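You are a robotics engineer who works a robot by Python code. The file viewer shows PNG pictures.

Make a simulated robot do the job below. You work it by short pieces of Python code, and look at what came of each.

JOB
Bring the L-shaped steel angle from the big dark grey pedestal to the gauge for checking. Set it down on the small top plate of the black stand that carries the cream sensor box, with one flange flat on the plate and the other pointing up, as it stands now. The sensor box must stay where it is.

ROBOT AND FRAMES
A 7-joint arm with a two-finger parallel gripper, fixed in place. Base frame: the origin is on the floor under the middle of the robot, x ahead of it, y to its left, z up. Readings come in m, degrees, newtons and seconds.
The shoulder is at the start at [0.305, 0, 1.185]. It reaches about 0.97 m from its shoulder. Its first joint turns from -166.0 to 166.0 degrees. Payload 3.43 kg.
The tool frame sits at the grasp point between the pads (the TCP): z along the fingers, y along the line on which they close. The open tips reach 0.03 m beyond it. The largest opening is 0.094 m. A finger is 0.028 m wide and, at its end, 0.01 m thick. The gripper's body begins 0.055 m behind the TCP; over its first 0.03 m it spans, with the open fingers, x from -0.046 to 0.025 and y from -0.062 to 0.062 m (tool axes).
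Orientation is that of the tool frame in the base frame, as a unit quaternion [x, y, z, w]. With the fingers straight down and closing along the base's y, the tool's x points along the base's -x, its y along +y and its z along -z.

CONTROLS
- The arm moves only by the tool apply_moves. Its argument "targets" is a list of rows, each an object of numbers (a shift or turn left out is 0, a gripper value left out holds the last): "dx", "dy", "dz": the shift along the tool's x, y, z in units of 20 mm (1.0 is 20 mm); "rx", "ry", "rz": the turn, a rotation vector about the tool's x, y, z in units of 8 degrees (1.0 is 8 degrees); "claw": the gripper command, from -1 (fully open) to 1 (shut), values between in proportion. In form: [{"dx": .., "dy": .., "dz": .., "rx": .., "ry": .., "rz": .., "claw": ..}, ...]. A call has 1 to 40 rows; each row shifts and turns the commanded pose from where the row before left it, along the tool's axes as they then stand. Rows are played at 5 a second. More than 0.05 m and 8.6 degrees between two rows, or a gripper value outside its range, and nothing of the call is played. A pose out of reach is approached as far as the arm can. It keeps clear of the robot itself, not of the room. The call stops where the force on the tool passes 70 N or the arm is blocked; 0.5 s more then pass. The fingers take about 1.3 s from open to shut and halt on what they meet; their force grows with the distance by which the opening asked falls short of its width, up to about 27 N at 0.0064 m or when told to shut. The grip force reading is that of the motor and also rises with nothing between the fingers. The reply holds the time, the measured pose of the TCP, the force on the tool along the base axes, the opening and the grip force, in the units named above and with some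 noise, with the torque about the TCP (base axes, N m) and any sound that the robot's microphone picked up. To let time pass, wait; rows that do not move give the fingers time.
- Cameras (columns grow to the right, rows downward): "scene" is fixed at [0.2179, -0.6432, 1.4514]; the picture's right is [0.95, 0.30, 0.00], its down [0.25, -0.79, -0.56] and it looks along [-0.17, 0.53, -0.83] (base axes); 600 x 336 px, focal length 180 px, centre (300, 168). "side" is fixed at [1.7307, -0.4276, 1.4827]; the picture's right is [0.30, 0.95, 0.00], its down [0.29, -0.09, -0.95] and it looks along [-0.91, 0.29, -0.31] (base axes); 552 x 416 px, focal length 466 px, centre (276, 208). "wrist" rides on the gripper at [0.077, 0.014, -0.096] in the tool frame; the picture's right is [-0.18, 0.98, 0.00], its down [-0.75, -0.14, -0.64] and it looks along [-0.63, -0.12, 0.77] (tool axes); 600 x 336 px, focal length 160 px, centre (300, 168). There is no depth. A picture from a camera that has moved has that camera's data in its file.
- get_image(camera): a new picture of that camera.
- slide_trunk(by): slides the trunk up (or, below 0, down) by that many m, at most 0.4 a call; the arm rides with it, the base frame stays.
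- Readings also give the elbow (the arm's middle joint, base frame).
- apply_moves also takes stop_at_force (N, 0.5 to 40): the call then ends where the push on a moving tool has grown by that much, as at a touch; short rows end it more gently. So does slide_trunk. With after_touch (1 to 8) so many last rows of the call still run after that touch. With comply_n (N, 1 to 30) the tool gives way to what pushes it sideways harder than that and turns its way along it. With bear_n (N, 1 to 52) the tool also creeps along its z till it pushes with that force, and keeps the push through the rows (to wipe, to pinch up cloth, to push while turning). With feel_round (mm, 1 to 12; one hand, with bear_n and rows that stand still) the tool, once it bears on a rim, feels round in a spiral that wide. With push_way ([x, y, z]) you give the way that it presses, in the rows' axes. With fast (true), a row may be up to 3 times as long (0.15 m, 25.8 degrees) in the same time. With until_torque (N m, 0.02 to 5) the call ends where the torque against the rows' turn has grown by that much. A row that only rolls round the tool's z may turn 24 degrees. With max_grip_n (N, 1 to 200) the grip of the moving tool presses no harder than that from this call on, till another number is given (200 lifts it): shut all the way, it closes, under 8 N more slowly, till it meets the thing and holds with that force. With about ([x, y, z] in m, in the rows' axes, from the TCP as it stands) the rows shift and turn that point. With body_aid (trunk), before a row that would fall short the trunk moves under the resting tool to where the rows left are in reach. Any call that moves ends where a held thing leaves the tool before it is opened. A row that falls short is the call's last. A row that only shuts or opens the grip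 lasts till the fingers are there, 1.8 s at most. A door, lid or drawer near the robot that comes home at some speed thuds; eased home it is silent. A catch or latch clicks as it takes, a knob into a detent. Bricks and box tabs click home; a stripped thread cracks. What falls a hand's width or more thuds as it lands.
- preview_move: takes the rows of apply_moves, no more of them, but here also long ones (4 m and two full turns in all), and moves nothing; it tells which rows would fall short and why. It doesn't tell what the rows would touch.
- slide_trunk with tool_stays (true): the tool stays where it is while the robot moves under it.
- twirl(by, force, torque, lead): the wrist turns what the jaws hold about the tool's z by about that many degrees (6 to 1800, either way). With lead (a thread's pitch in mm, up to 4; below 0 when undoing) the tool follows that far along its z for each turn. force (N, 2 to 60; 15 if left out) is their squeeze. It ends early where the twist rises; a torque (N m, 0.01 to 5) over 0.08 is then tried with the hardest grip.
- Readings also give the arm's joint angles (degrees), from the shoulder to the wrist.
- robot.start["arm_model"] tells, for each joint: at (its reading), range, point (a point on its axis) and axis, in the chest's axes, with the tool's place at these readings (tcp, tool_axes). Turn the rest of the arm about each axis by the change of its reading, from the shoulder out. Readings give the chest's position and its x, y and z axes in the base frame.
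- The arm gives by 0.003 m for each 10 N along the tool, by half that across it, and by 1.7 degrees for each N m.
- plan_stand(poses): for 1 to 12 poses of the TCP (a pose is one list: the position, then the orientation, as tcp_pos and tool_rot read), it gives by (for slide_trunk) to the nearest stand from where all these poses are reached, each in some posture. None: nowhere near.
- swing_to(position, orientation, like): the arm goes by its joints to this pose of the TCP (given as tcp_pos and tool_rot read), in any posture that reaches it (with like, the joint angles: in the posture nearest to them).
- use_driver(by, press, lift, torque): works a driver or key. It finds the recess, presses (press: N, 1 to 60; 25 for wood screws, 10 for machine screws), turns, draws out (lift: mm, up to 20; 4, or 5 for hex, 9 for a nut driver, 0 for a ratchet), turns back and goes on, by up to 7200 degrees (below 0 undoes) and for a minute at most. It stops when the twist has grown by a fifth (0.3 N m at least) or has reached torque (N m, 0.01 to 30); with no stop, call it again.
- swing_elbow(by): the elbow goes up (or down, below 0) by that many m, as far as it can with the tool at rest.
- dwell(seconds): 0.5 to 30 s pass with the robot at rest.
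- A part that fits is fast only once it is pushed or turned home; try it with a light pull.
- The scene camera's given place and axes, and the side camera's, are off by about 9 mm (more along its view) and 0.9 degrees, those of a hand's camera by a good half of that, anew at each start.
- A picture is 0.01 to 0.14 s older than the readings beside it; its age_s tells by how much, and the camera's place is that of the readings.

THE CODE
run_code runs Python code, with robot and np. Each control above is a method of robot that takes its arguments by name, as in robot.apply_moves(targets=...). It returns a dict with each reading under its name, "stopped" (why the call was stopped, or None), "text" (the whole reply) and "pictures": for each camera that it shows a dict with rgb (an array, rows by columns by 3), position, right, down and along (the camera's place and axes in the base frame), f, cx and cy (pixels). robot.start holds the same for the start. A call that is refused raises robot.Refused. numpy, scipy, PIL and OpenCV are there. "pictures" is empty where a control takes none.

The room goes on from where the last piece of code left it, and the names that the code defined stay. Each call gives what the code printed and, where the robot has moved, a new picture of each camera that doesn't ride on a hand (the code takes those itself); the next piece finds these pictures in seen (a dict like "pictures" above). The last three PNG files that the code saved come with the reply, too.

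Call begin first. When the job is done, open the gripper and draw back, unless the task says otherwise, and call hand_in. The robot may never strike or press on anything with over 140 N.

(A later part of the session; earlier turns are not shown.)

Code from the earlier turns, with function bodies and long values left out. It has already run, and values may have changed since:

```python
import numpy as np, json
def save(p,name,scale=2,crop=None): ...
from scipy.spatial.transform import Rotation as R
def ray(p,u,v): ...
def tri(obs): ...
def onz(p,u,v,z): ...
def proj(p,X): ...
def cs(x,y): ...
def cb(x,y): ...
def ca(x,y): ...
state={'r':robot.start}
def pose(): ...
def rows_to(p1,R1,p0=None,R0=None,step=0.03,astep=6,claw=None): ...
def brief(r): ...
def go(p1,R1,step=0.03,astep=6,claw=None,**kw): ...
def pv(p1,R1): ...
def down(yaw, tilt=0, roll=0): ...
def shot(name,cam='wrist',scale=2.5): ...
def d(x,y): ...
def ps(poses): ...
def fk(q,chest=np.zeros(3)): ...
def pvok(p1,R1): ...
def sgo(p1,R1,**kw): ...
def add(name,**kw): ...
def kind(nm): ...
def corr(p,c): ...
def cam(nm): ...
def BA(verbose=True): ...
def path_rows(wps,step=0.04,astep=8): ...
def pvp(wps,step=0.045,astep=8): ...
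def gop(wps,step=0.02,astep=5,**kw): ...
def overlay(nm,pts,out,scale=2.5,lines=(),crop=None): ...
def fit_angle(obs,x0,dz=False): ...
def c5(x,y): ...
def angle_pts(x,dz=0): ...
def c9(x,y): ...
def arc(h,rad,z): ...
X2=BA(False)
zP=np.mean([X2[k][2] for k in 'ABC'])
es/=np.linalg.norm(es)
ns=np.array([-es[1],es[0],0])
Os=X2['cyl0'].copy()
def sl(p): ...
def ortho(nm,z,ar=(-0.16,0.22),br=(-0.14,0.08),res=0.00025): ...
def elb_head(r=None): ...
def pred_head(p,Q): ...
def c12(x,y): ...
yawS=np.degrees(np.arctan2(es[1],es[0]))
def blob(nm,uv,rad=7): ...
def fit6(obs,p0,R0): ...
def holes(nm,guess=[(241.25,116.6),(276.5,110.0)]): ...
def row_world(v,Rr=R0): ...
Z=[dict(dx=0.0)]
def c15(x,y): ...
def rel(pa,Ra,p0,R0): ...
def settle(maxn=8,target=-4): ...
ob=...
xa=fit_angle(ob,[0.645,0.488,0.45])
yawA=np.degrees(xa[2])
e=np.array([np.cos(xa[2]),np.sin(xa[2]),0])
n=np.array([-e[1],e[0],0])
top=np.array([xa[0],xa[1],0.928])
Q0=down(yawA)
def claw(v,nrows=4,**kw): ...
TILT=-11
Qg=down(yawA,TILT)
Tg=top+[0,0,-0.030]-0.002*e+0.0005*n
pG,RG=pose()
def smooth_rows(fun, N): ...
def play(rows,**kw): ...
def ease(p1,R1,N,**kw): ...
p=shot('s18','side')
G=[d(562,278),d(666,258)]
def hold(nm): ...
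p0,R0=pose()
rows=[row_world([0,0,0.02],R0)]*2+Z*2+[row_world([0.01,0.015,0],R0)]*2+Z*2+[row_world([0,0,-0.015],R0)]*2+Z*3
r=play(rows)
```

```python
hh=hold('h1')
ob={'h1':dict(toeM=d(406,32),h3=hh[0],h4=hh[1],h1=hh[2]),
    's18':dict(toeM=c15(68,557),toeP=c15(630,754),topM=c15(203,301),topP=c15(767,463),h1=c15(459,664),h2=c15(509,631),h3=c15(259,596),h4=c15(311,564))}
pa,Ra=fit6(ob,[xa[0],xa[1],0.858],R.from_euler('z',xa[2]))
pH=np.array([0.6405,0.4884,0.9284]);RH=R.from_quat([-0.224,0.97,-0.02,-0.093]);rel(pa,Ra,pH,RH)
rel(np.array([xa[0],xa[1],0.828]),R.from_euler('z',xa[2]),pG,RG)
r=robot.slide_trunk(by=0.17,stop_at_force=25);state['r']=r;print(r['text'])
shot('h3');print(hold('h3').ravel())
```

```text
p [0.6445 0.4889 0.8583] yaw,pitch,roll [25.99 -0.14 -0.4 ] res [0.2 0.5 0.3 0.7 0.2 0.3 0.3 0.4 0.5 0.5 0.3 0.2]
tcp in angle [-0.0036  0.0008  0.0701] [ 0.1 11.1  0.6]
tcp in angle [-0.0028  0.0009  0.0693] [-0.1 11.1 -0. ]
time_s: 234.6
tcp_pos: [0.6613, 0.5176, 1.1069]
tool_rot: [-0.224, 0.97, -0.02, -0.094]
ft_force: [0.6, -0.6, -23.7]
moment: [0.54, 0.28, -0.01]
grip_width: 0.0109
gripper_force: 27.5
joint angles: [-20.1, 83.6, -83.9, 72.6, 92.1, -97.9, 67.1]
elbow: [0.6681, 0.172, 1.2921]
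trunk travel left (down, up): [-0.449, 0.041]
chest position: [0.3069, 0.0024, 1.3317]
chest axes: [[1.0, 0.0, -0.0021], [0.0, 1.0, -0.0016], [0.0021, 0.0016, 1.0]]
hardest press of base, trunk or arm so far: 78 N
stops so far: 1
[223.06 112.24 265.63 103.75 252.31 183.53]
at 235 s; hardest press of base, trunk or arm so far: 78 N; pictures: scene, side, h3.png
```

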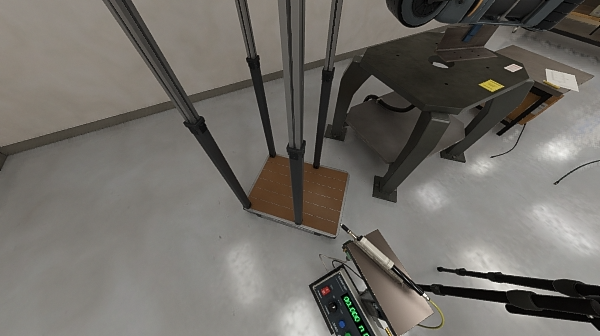

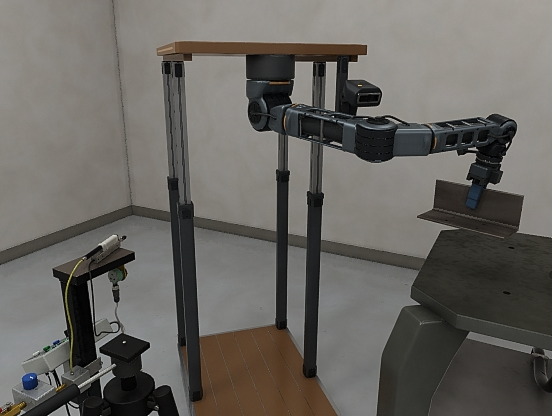

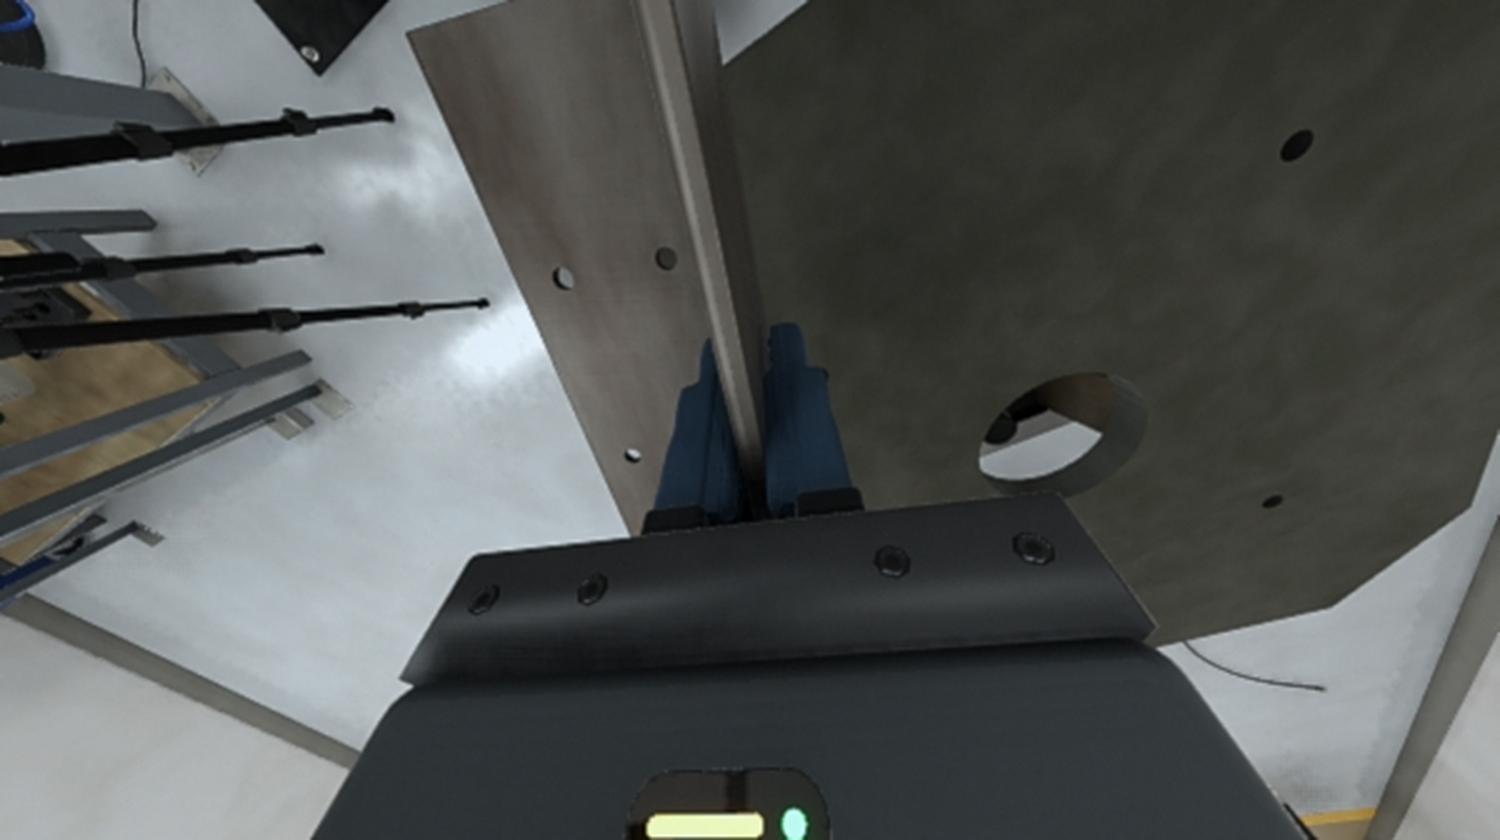

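```python
def arc_move(h1,r1,z1,dyaw,N=40):
    p0,R0=pose();h0=np.degrees(np.arctan2(p0[1],p0[0]-0.305));r0=np.hypot(p0[1],p0[0]-0.305)
    return play(smooth_rows(lambda s_:(arc(h0+s_*(h1-h0),r0+s_*(r1-r0),p0[2]+s_*(z1-p0[2])),R.from_euler('z',dyaw*s_,degrees=True)*R0),N))
r=arc_move(18,0.55,1.11,-17)
if r and not r['stopped']:
    shot('h4')
    r=arc_move(-22,0.53,1.115,-18)
shot('h5')
```

```text
stop None | p [0.8277, 0.1705, 1.1126] q [-0.08, 0.992, -0.008, -0.096] F [0.0, 0.1, -24.9] M [0.53, 0.14, -0.01] w 0.0109 26.8 
  j [24.9, 83.1, -83.9, 91.8, 92.5, -102.1, 58.3] elb [0.6865, -0.1359, 1.2829] chest [0.3073, 0.001, 1.3242] t 243.2
  elbow heading (-19.9, -0.041)
stop None | p [0.7969, -0.1993, 1.1151] q [0.076, 0.993, 0.007, -0.094] F [-0.1, -1.8, -23.5] M [0.6, -0.01, 0.02] w 0.0109 26.5 
  j [66.0, 89.1, -89.2, 96.7, 96.1, -99.1, 40.0] elb [0.5052, -0.351, 1.3145] chest [0.3084, -0.0012, 1.3193] t 252.5
  elbow heading (-60.6, -0.005)
at 253 s; hardest press of base, trunk or arm so far: 78 N; pictures: scene, side, h4.png, h5.png
```

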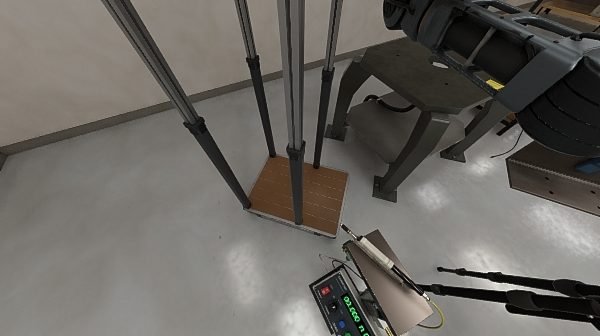

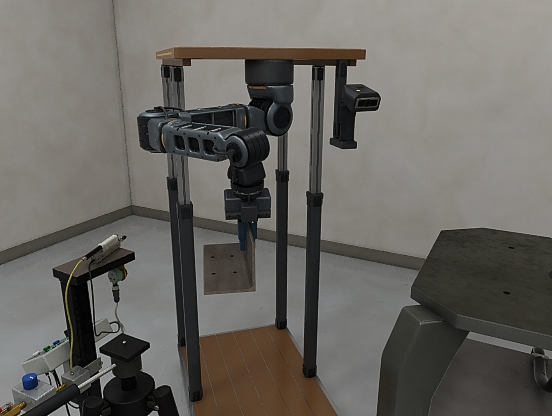

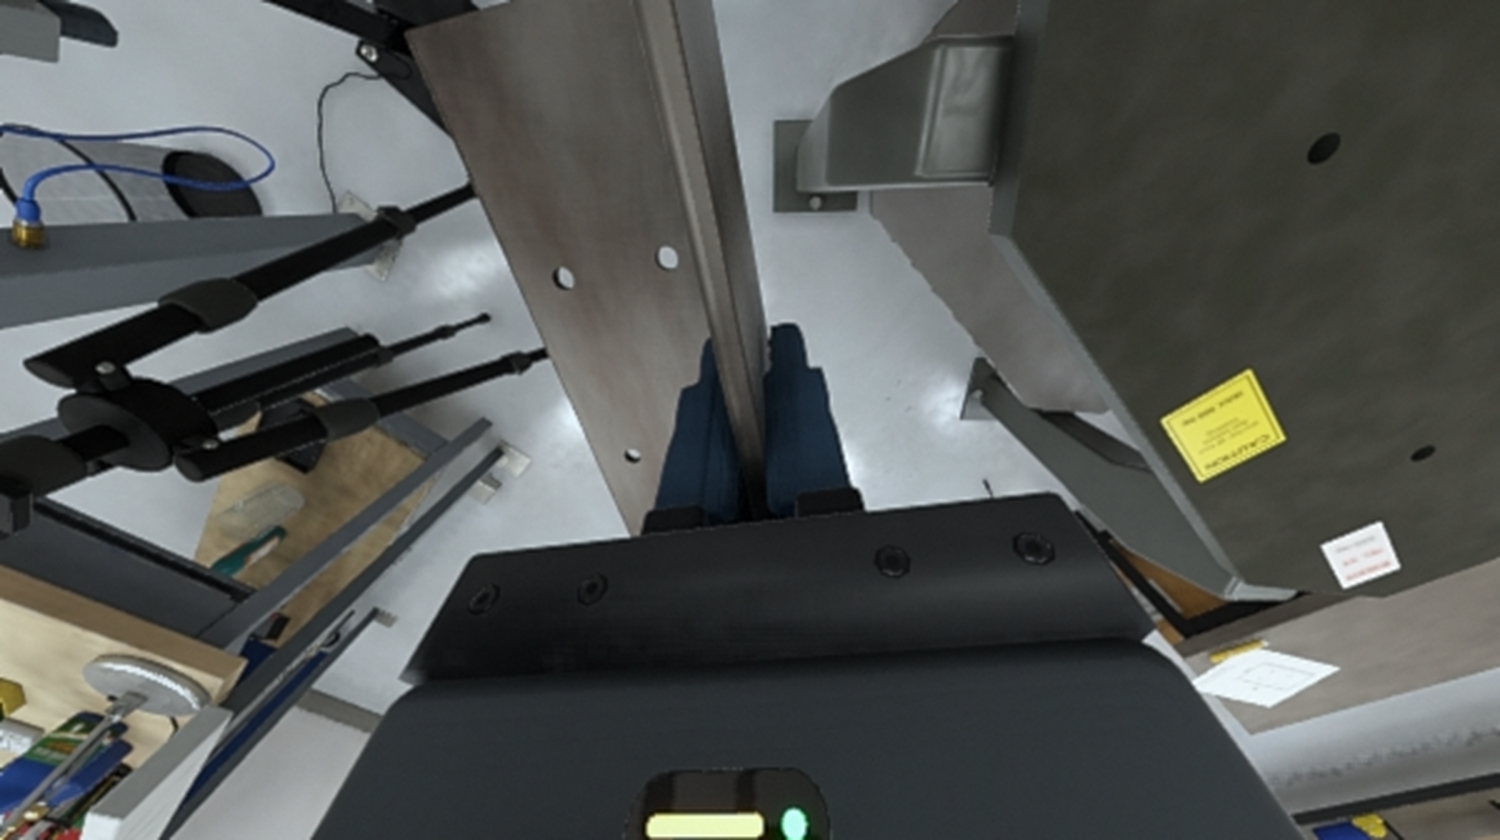

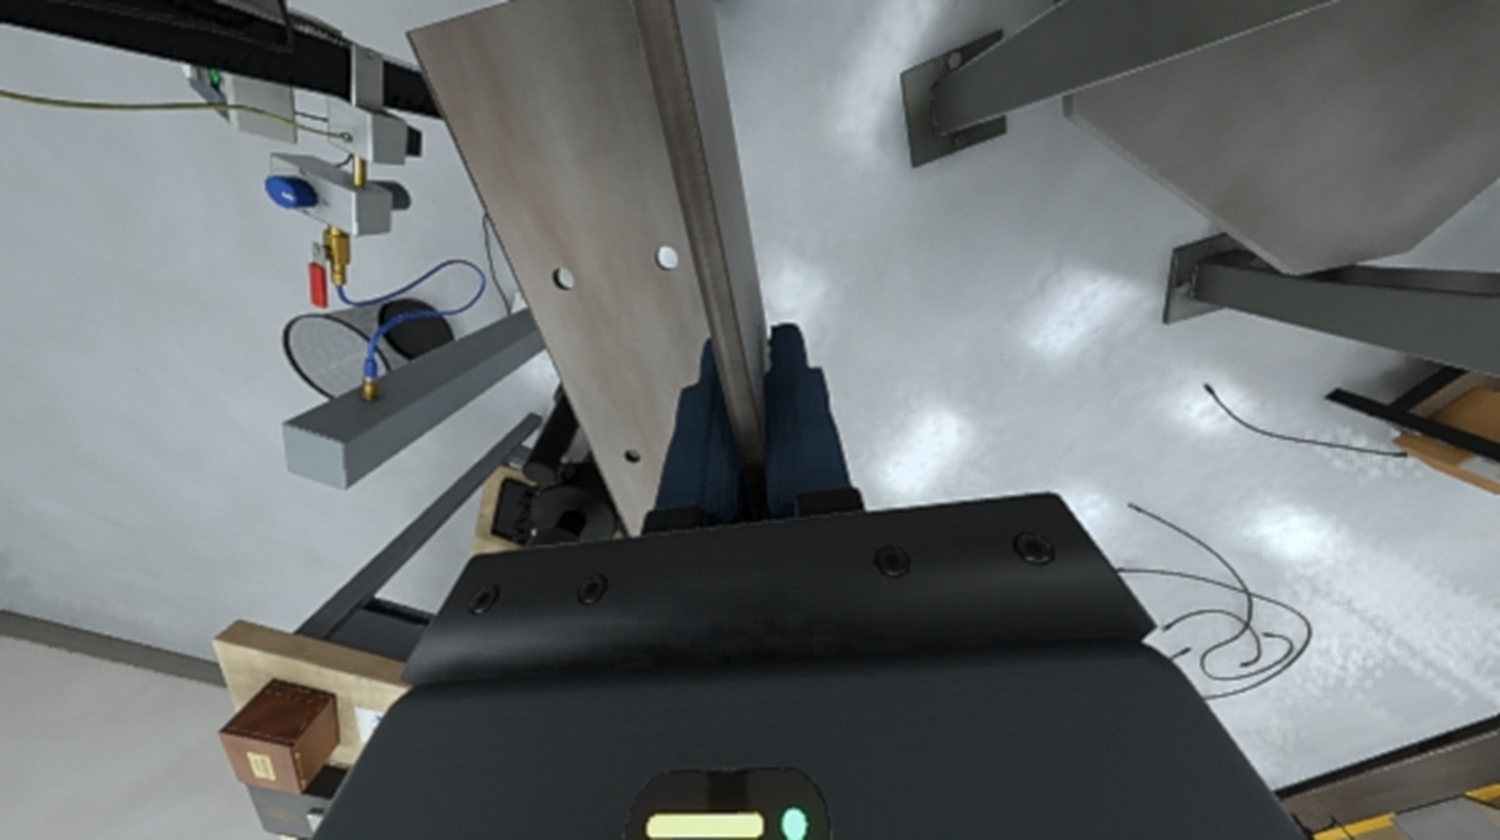

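```python
p0,R0=pose();yaw_now=(R0*down(0,TILT).inv()).as_euler('ZYX',degrees=True);print(yaw_now)
Qs=down(yawS,TILT)
Tpl=Os+0.064*es-0.0282*ns+[0,0,zP+0.070];print(Tpl.round(4),pred_head(Tpl,Qs),pred_head(Tpl+[0,0,0.09],Qs))
r=arc_move(-60,0.58,1.115,yawS-yaw_now[0])
shot('h6')
```

```text
[-8.75112247 -0.18638028 -0.0221006 ]
[ 0.451  -0.5879  1.0093] -104.5 -105.6
stop None | p [0.5923, -0.5018, 1.1138] q [0.243, 0.965, 0.024, -0.093] F [0.1, 0.7, -24.3] M [0.56, -0.2, 0.0] w 0.0109 27.0 
  j [98.5, 89.1, -89.2, 86.3, 92.0, -101.2, 16.4] elb [0.2834, -0.4077, 1.313] chest [0.3079, -0.0021, 1.3174] t 261.3
  elbow heading (-93.5, -0.004)
at 261 s; hardest press of base, trunk or arm so far: 78 N; pictures: scene, side, h6.png
```

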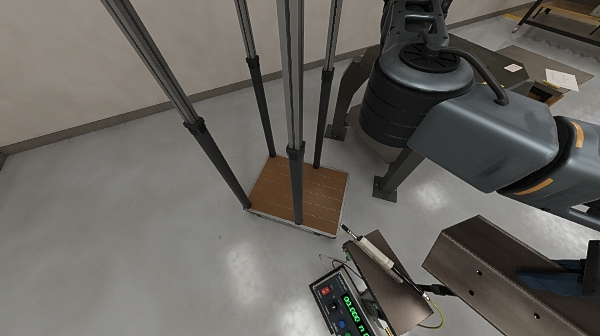

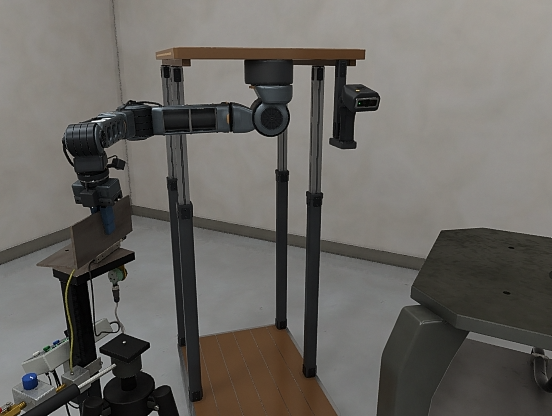

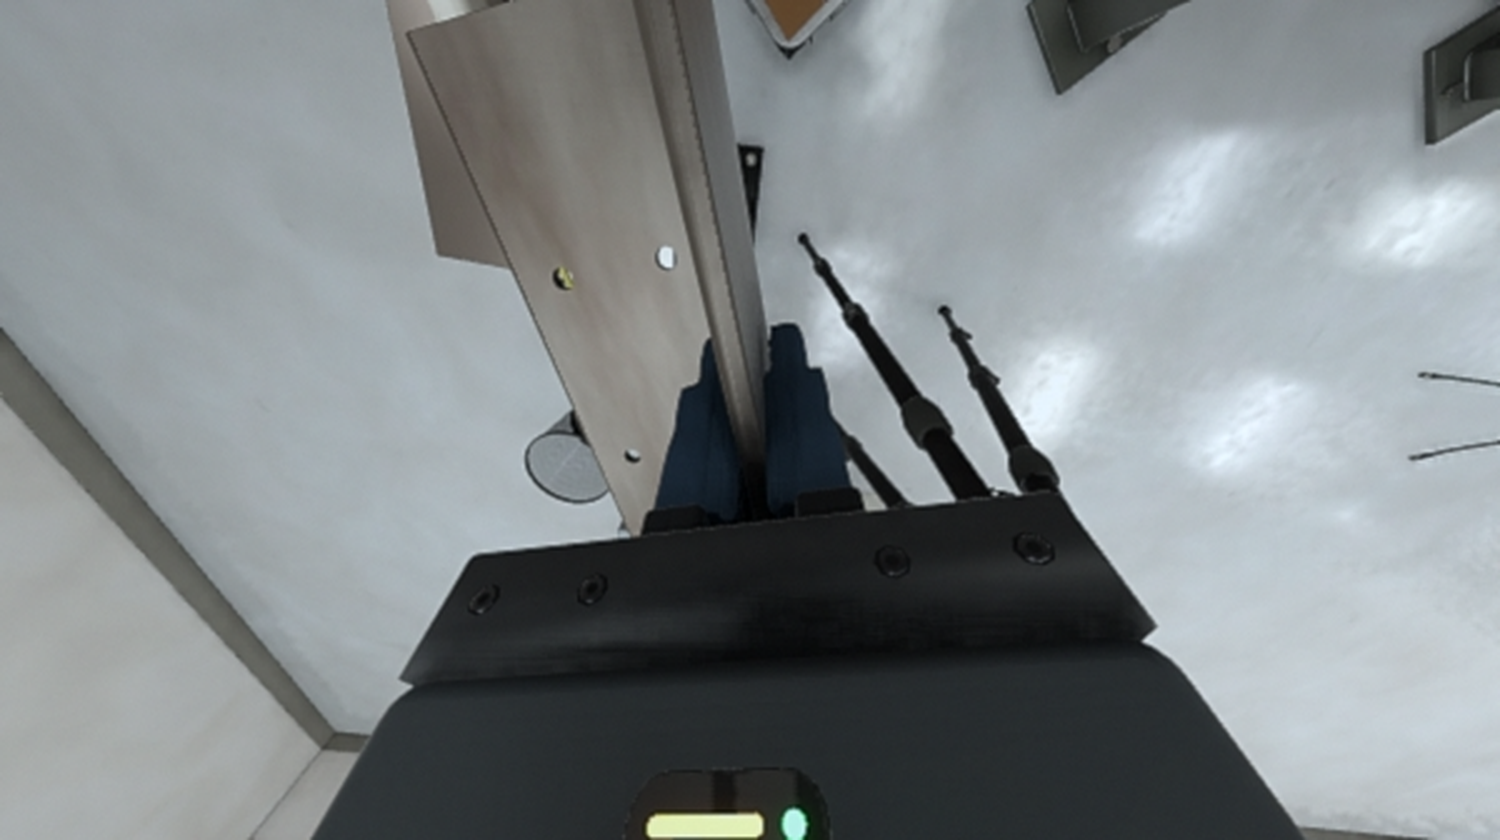

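```python
hov=Tpl+[0,0,0.095]
p0,R0=pose()
r=ease((p0+hov)/2+[0,-0.01,0.003],Qs,20)
if r and not r['stopped'] and elb_head()[0]>-103: r=ease(hov,Qs,20)
Dp=X2['A']+X2['C']-X2['B']
plate=[X2['A'],X2['B'],X2['C'],Dp]
sens=[(Os+a*es+b*ns+[0,0,z],Os+a2*es+b*ns+[0,0,z]) for a,a2,b,z in [(-0.09,0,-0.009,0.98),(-0.09,0,0.009,0.98),(0,0.089,0,0.975)]]
LN=[(plate[i],plate[(i+1)%4]) for i in range(4)]+sens
shot('h7');overlay('h7',[X2['conn'],X2['cyl0']],'h7.png',lines=LN)
shot('c7','scene');overlay('c7',[X2['conn'],X2['cyl0'],X2['stip']],'c7.png',6,crop=(300,190,520,336))
```

```text
stop None | p [0.5221, -0.5544, 1.1139] q [0.242, 0.965, 0.023, -0.094] F [0.2, 0.0, -23.2] M [0.48, -0.22, 0.02] w 0.0109 26.1 
  j [104.9, 89.3, -89.7, 82.7, 90.4, -101.0, 6.1] elb [0.2393, -0.3968, 1.3169] chest [0.3072, -0.0023, 1.3198] t 266.1
  elbow heading (-99.8, -0.003)
stop None | p [0.4517, -0.5867, 1.1033] q [0.242, 0.965, 0.023, -0.094] F [0.2, 0.6, -24.6] M [0.5, -0.25, 0.0] w 0.0109 26.7 
  j [111.2, 89.4, -90.8, 80.8, 89.1, -100.0, -2.2] elb [0.195, -0.3903, 1.3133] chest [0.3066, -0.0023, 1.3175] t 271.6
  elbow heading (-106.0, -0.004)
at 272 s; hardest press of base, trunk or arm so far: 78 N; pictures: scene, side, h7.png, c7.png
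```

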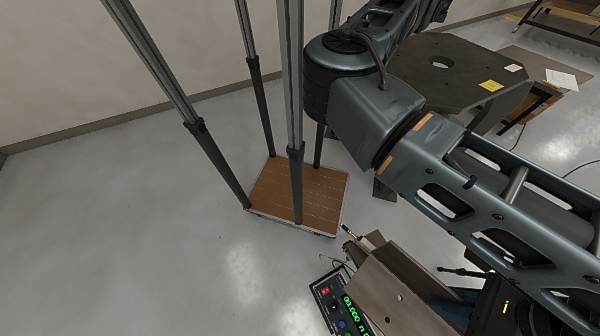

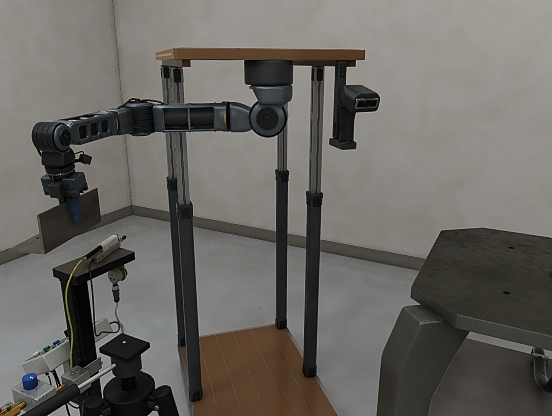

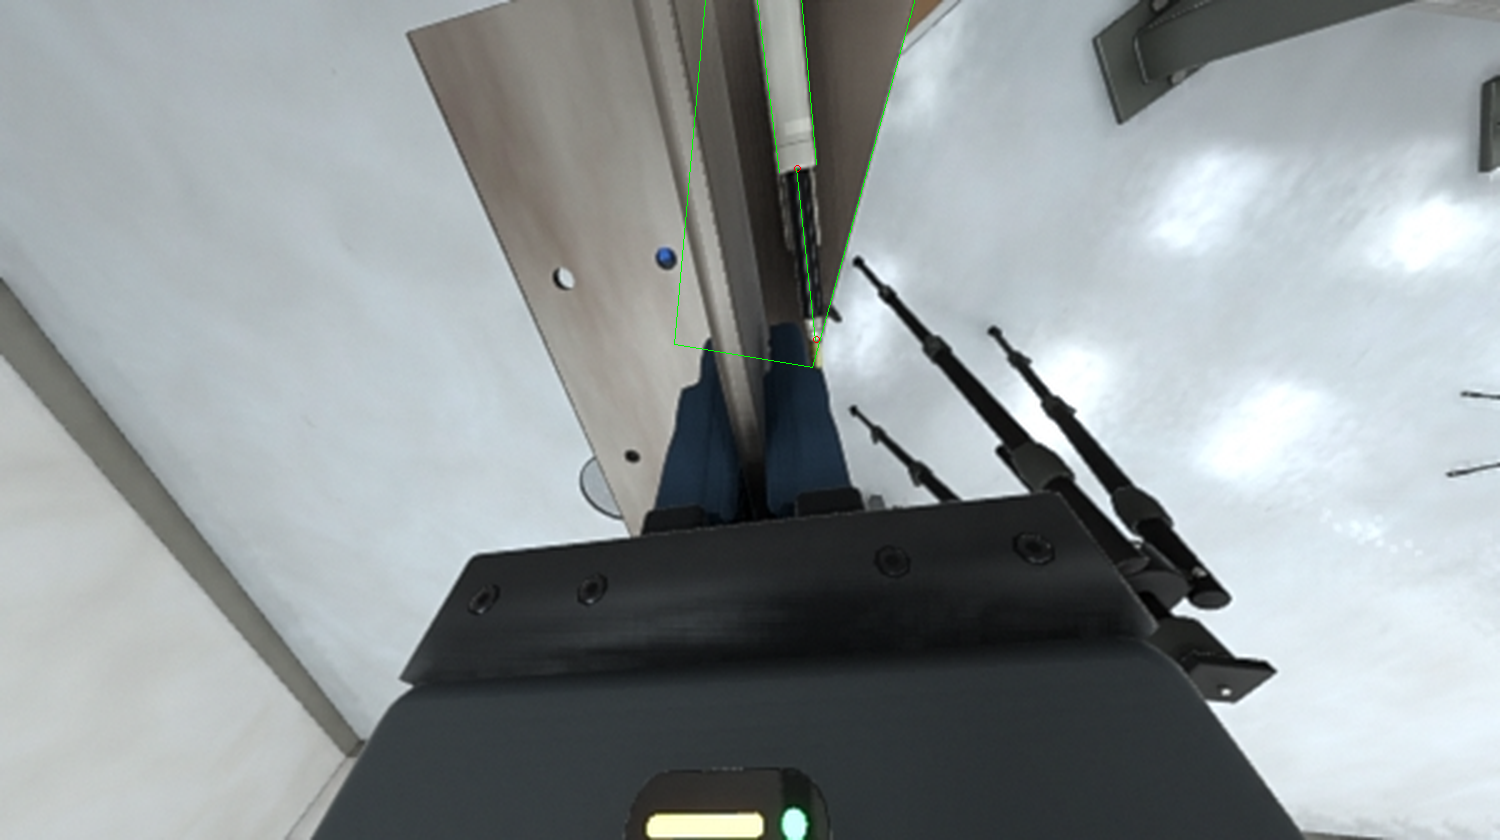

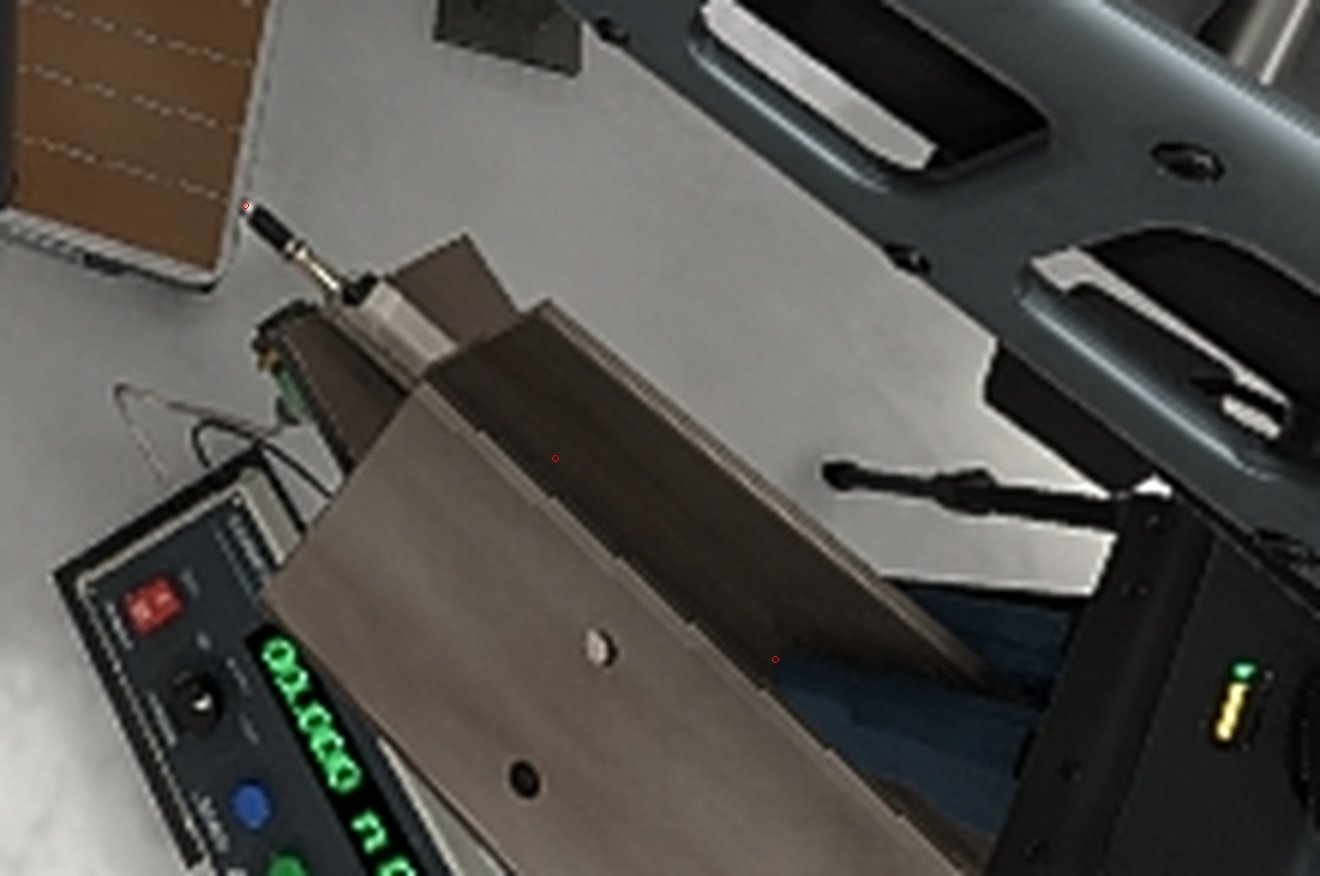

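```python
r=ease(Tpl+[0,0,0.055],Qs,14)
print('tcp a,b',sl(pose()[0]))
if r and not r['stopped']:
    r=gop([(Tpl+[0,0,0.02],Qs)],step=0.003,stop_at_force=6)
print('tcp a,b',sl(pose()[0]),elb_head(),(pose()[1]*down(0,TILT).inv()).as_euler('ZYX',degrees=True))
shot('h8');overlay('h8',[X2['conn'],X2['cyl0']],'h8.png',6,lines=LN,crop=(220,0,400,210))
p=shot('s19','side');save(p,'s19.png',7,(0,180,150,320))
```

```text
stop None | p [0.4507, -0.589, 1.0649] q [0.242, 0.965, 0.023, -0.094] F [0.8, 2.2, -24.0] M [0.63, -0.24, 0.01] w 0.0109 26.7 
  j [111.0, 86.5, -92.9, 79.9, 86.5, -97.5, -2.7] elb [0.1968, -0.3873, 1.294] chest [0.3068, -0.003, 1.3187] t 275.8
  elbow heading (-106.0, -0.025)
tcp a,b [ 0.0643 -0.0293  1.0649]
stop None | p [0.4517, -0.5878, 1.0286] q [0.243, 0.965, 0.023, -0.092] F [-0.5, -0.1, -23.8] M [0.54, -0.21, -0.02] w 0.0109 27.3 
  j [111.0, 84.8, -94.6, 79.6, 85.1, -95.2, -2.7] elb [0.1983, -0.3843, 1.2706] chest [0.3065, -0.003, 1.3081] t 278.5
tcp a,b [ 0.0646 -0.0278  1.0286] (-105.8, -0.038) [-2.82661921e+01 -1.12777260e-01 -1.84628103e-02]
at 279 s; hardest press of base, trunk or arm so far: 78 N; pictures: scene, side, h8.png, s19.png
```

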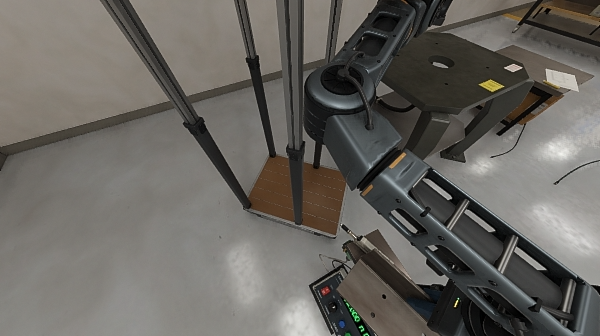

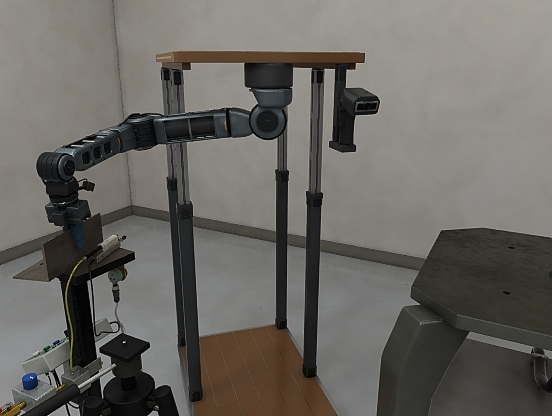

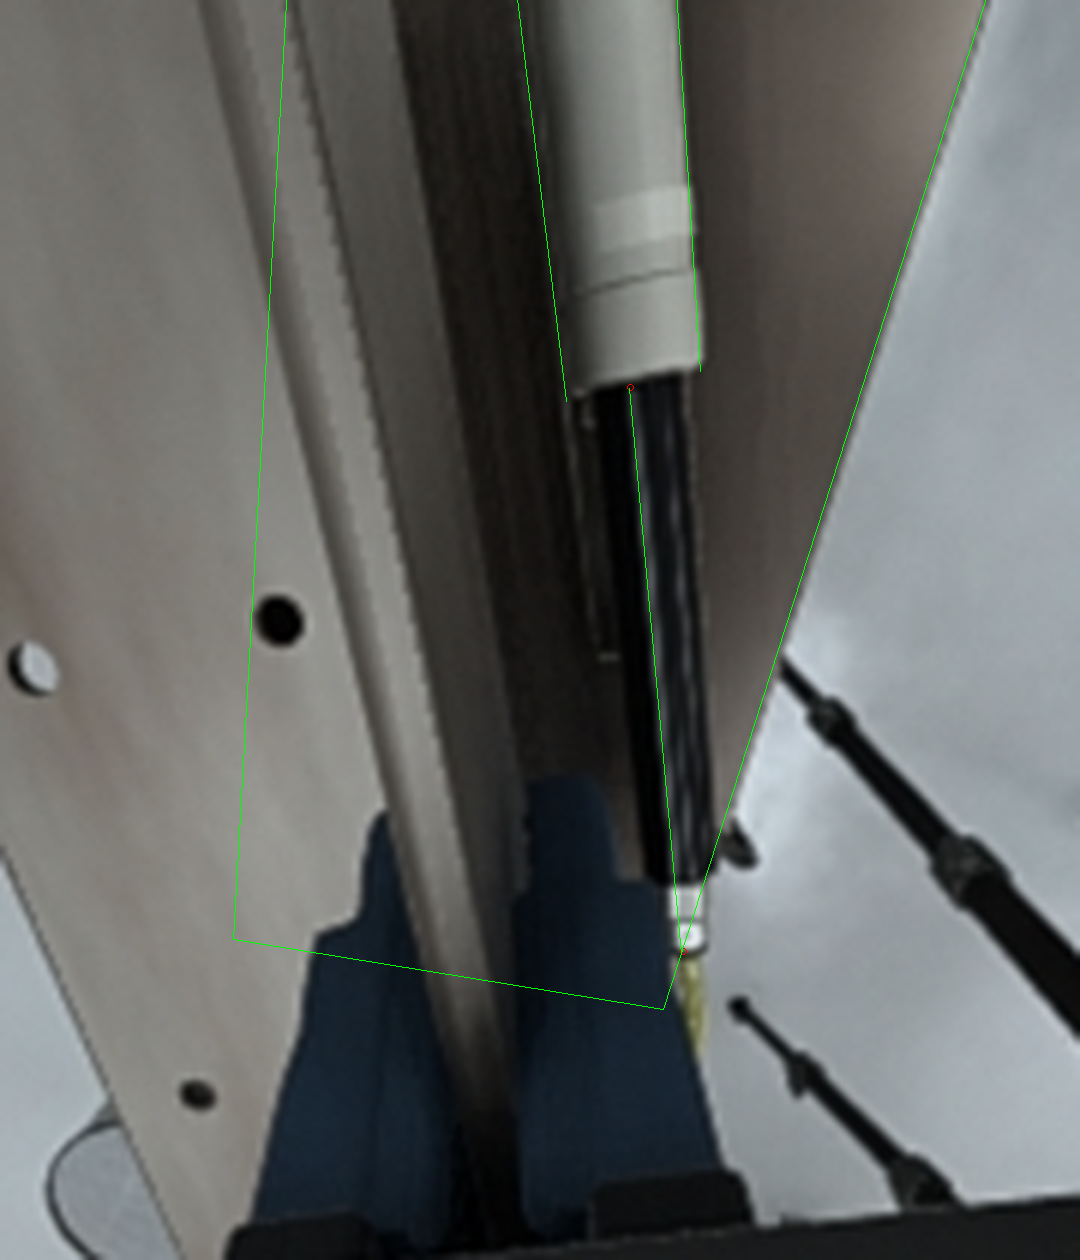

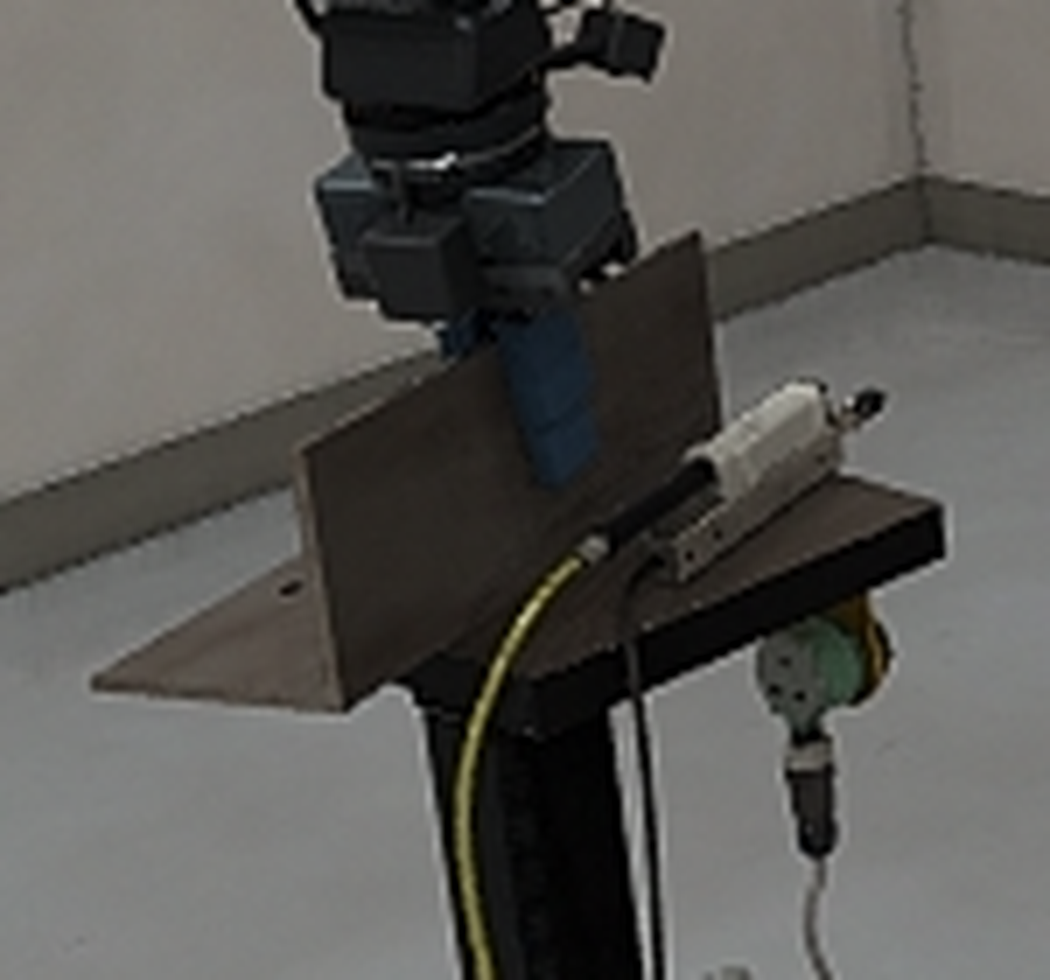

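```python
r=gop([(Tpl+[0,0,-0.008]+0.001*ns,Qs)],step=0.0012,stop_at_force=10)
print('tcp a,b',sl(pose()[0]))
r=robot.dwell(seconds=0.6);state['r']=r;print(r['mean force'],r['moment'])
if r['mean force'][2]<-4: r=settle(8,-4)
print('tcp a,b',sl(pose()[0]),(pose()[1]*down(0,TILT).inv()).as_euler('ZYX',degrees=True))
shot('h9');overlay('h9',[X2['conn'],X2['cyl0']],'h9.png',6,lines=LN,crop=(220,0,400,210))
p=shot('s20','side');save(p,'s20.png',7,(0,180,150,320))
```

```text
time_s: 282.7
tcp_pos: [0.4496, -0.5876, 1.0134]
tool_rot: [0.243, 0.965, 0.022, -0.093]
ft_force: [1.1, 0.4, -22.0]
moment: [0.45, -0.19, -0.05]
grip_width: 0.0109
gripper_force: 27.3
joint angles: [110.9, 82.8, -94.8, 79.3, 83.2, -94.7, -2.8]
elbow: [0.2, -0.3905, 1.2577]
joints allow a turn about the tool's z of: [180.0, -160.0]
trunk travel left (down, up): [-0.428, 0.062]
chest position: [0.3069, -0.0021, 1.3086]
chest axes: [[1.0, 0.0, -0.0014], [0.0, 1.0, 0.0017], [0.0014, -0.0017, 1.0]]
hardest press of base, trunk or arm so far: 78 N
stops so far: 1
stopped in row 18: the force on the tool changed by as much as was asked; the commanded pose now lies on the row's line, as far along as the tool got
stop stopped in row 18: the force on the tool changed by as much as was asked; the commanded pose now lies on the row's line, as far along as the tool got | p [0.4496, -0.5876, 1.0134] q [0.243, 0.965, 0.022, -0.093] F [1.1, 0.4, -22.0] M [0.45, -0.19, -0.05] w 0.0109 27.3 
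  j [110.9, 82.8, -94.8, 79.3, 83.2, -94.7, -2.8] elb [0.2, -0.3905, 1.2577] chest [0.3069, -0.0021, 1.3086] t 282.7
tcp a,b [ 0.0626 -0.0286  1.0134]
[0.26, 0.4, -22.54] [0.44, -0.26, -0.01]
[0.4516, -0.5874, 1.0119] [-2.4, 0.9, -15.8] [-1.04, 0.36, -16.85] [0.44, -0.37, -0.05] 0.0109
[0.4518, -0.5877, 1.012] [0.5, 1.6, -12.5] [0.12, 1.91, -13.54] [0.34, -0.64, -0.05] 0.0109
[0.4517, -0.5877, 1.012] [0.0, -1.2, -6.5] [0.81, -0.48, -7.65] [0.43, -0.41, 0.01] 0.0109
[0.4517, -0.5877, 1.012] [-0.7, -0.1, 1.1] [0.47, -0.24, -2.35] [0.44, -0.25, 0.02] 0.0109
tcp a,b [ 0.0645 -0.0277  1.012 ] [-2.81277923e+01 -5.91014349e-01 -5.04255907e-03]
at 287 s; hardest press of base, trunk or arm so far: 78 N; pictures: scene, side, h9.png, s20.png
```

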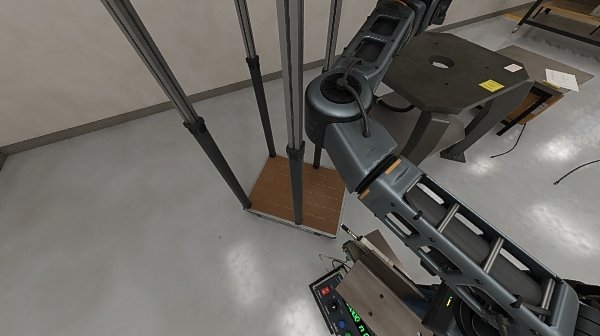

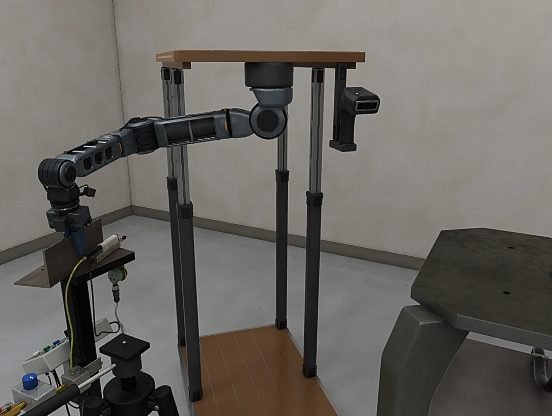

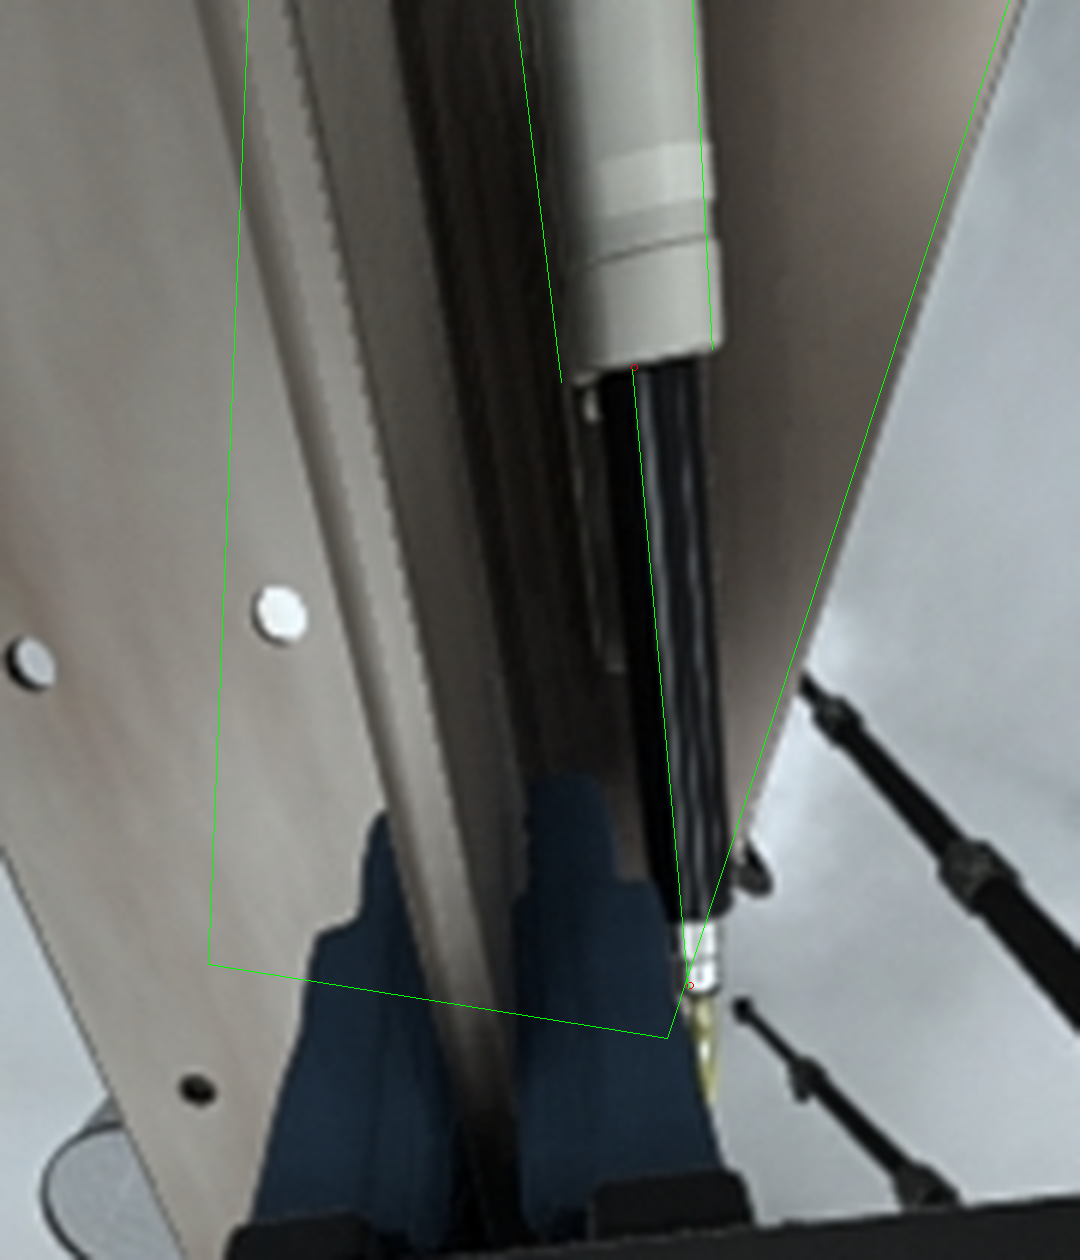

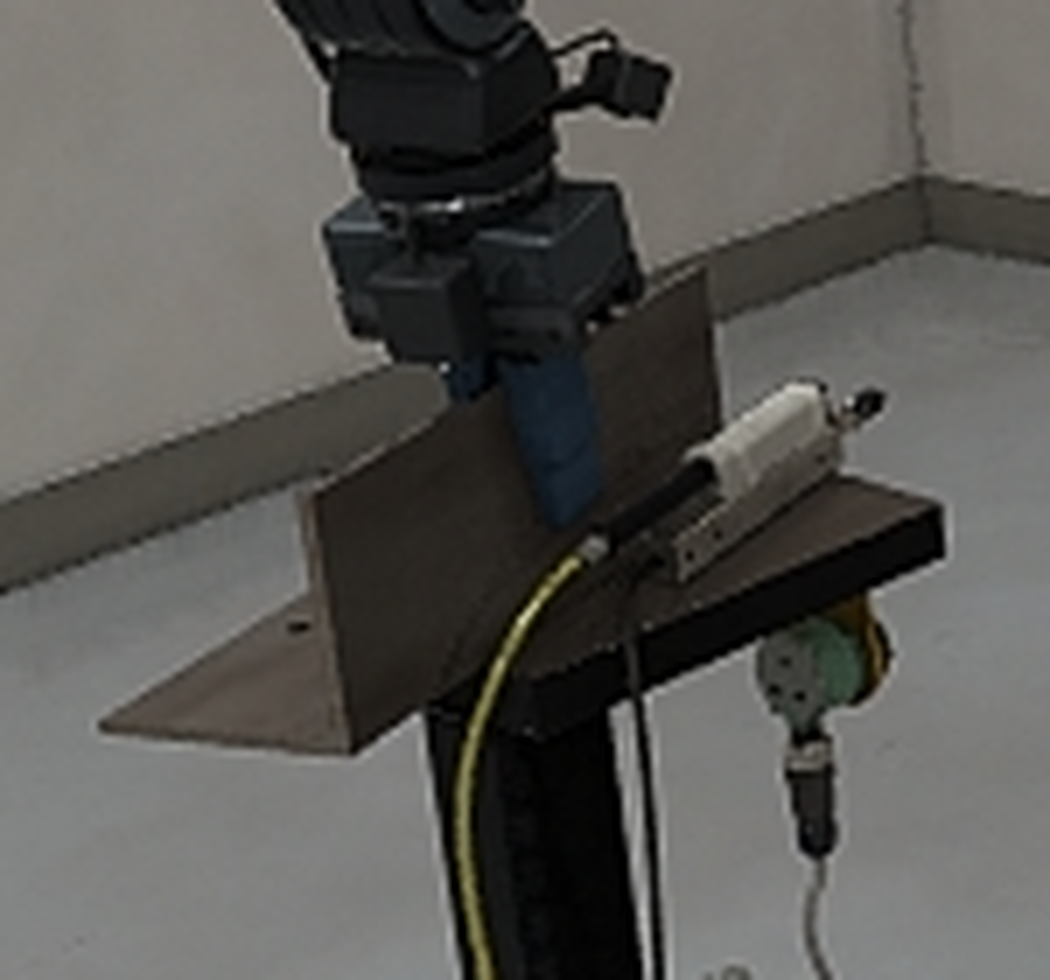

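```python
r=robot.apply_moves(targets=[dict(claw=0.64)]+Z*6);state['r']=r;brief(r)
r=robot.dwell(seconds=2);state['r']=r;print(r['mean force'],r['moment'],r['grip_width']);print('tcp a,b',sl(pose()[0]))
shot('h10');overlay('h10',[X2['conn'],X2['cyl0']],'h10.png',6,lines=LN,crop=(220,0,400,210))
p=shot('s21','side');save(p,'s21.png',7,(0,180,150,320))
```

```text
stop None | p [0.4517, -0.586, 1.0125] q [0.242, 0.966, 0.022, -0.088] F [-0.8, -0.4, 1.2] M [-0.01, -0.01, -0.01] w 0.0169 0.0 
  j [111.1, 82.5, -94.4, 79.6, 82.7, -94.8, -2.6] elb [0.1988, -0.3867, 1.2565] chest [0.3071, -0.0006, 1.3099] t 290.7
[-0.01, 0.12, -0.08] [0.0, 0.0, -0.03] 0.0169
tcp a,b [ 0.0637 -0.0262  1.0125]
at 293 s; hardest press of base, trunk or arm so far: 78 N; pictures: scene, side, h10.png, s21.png
```

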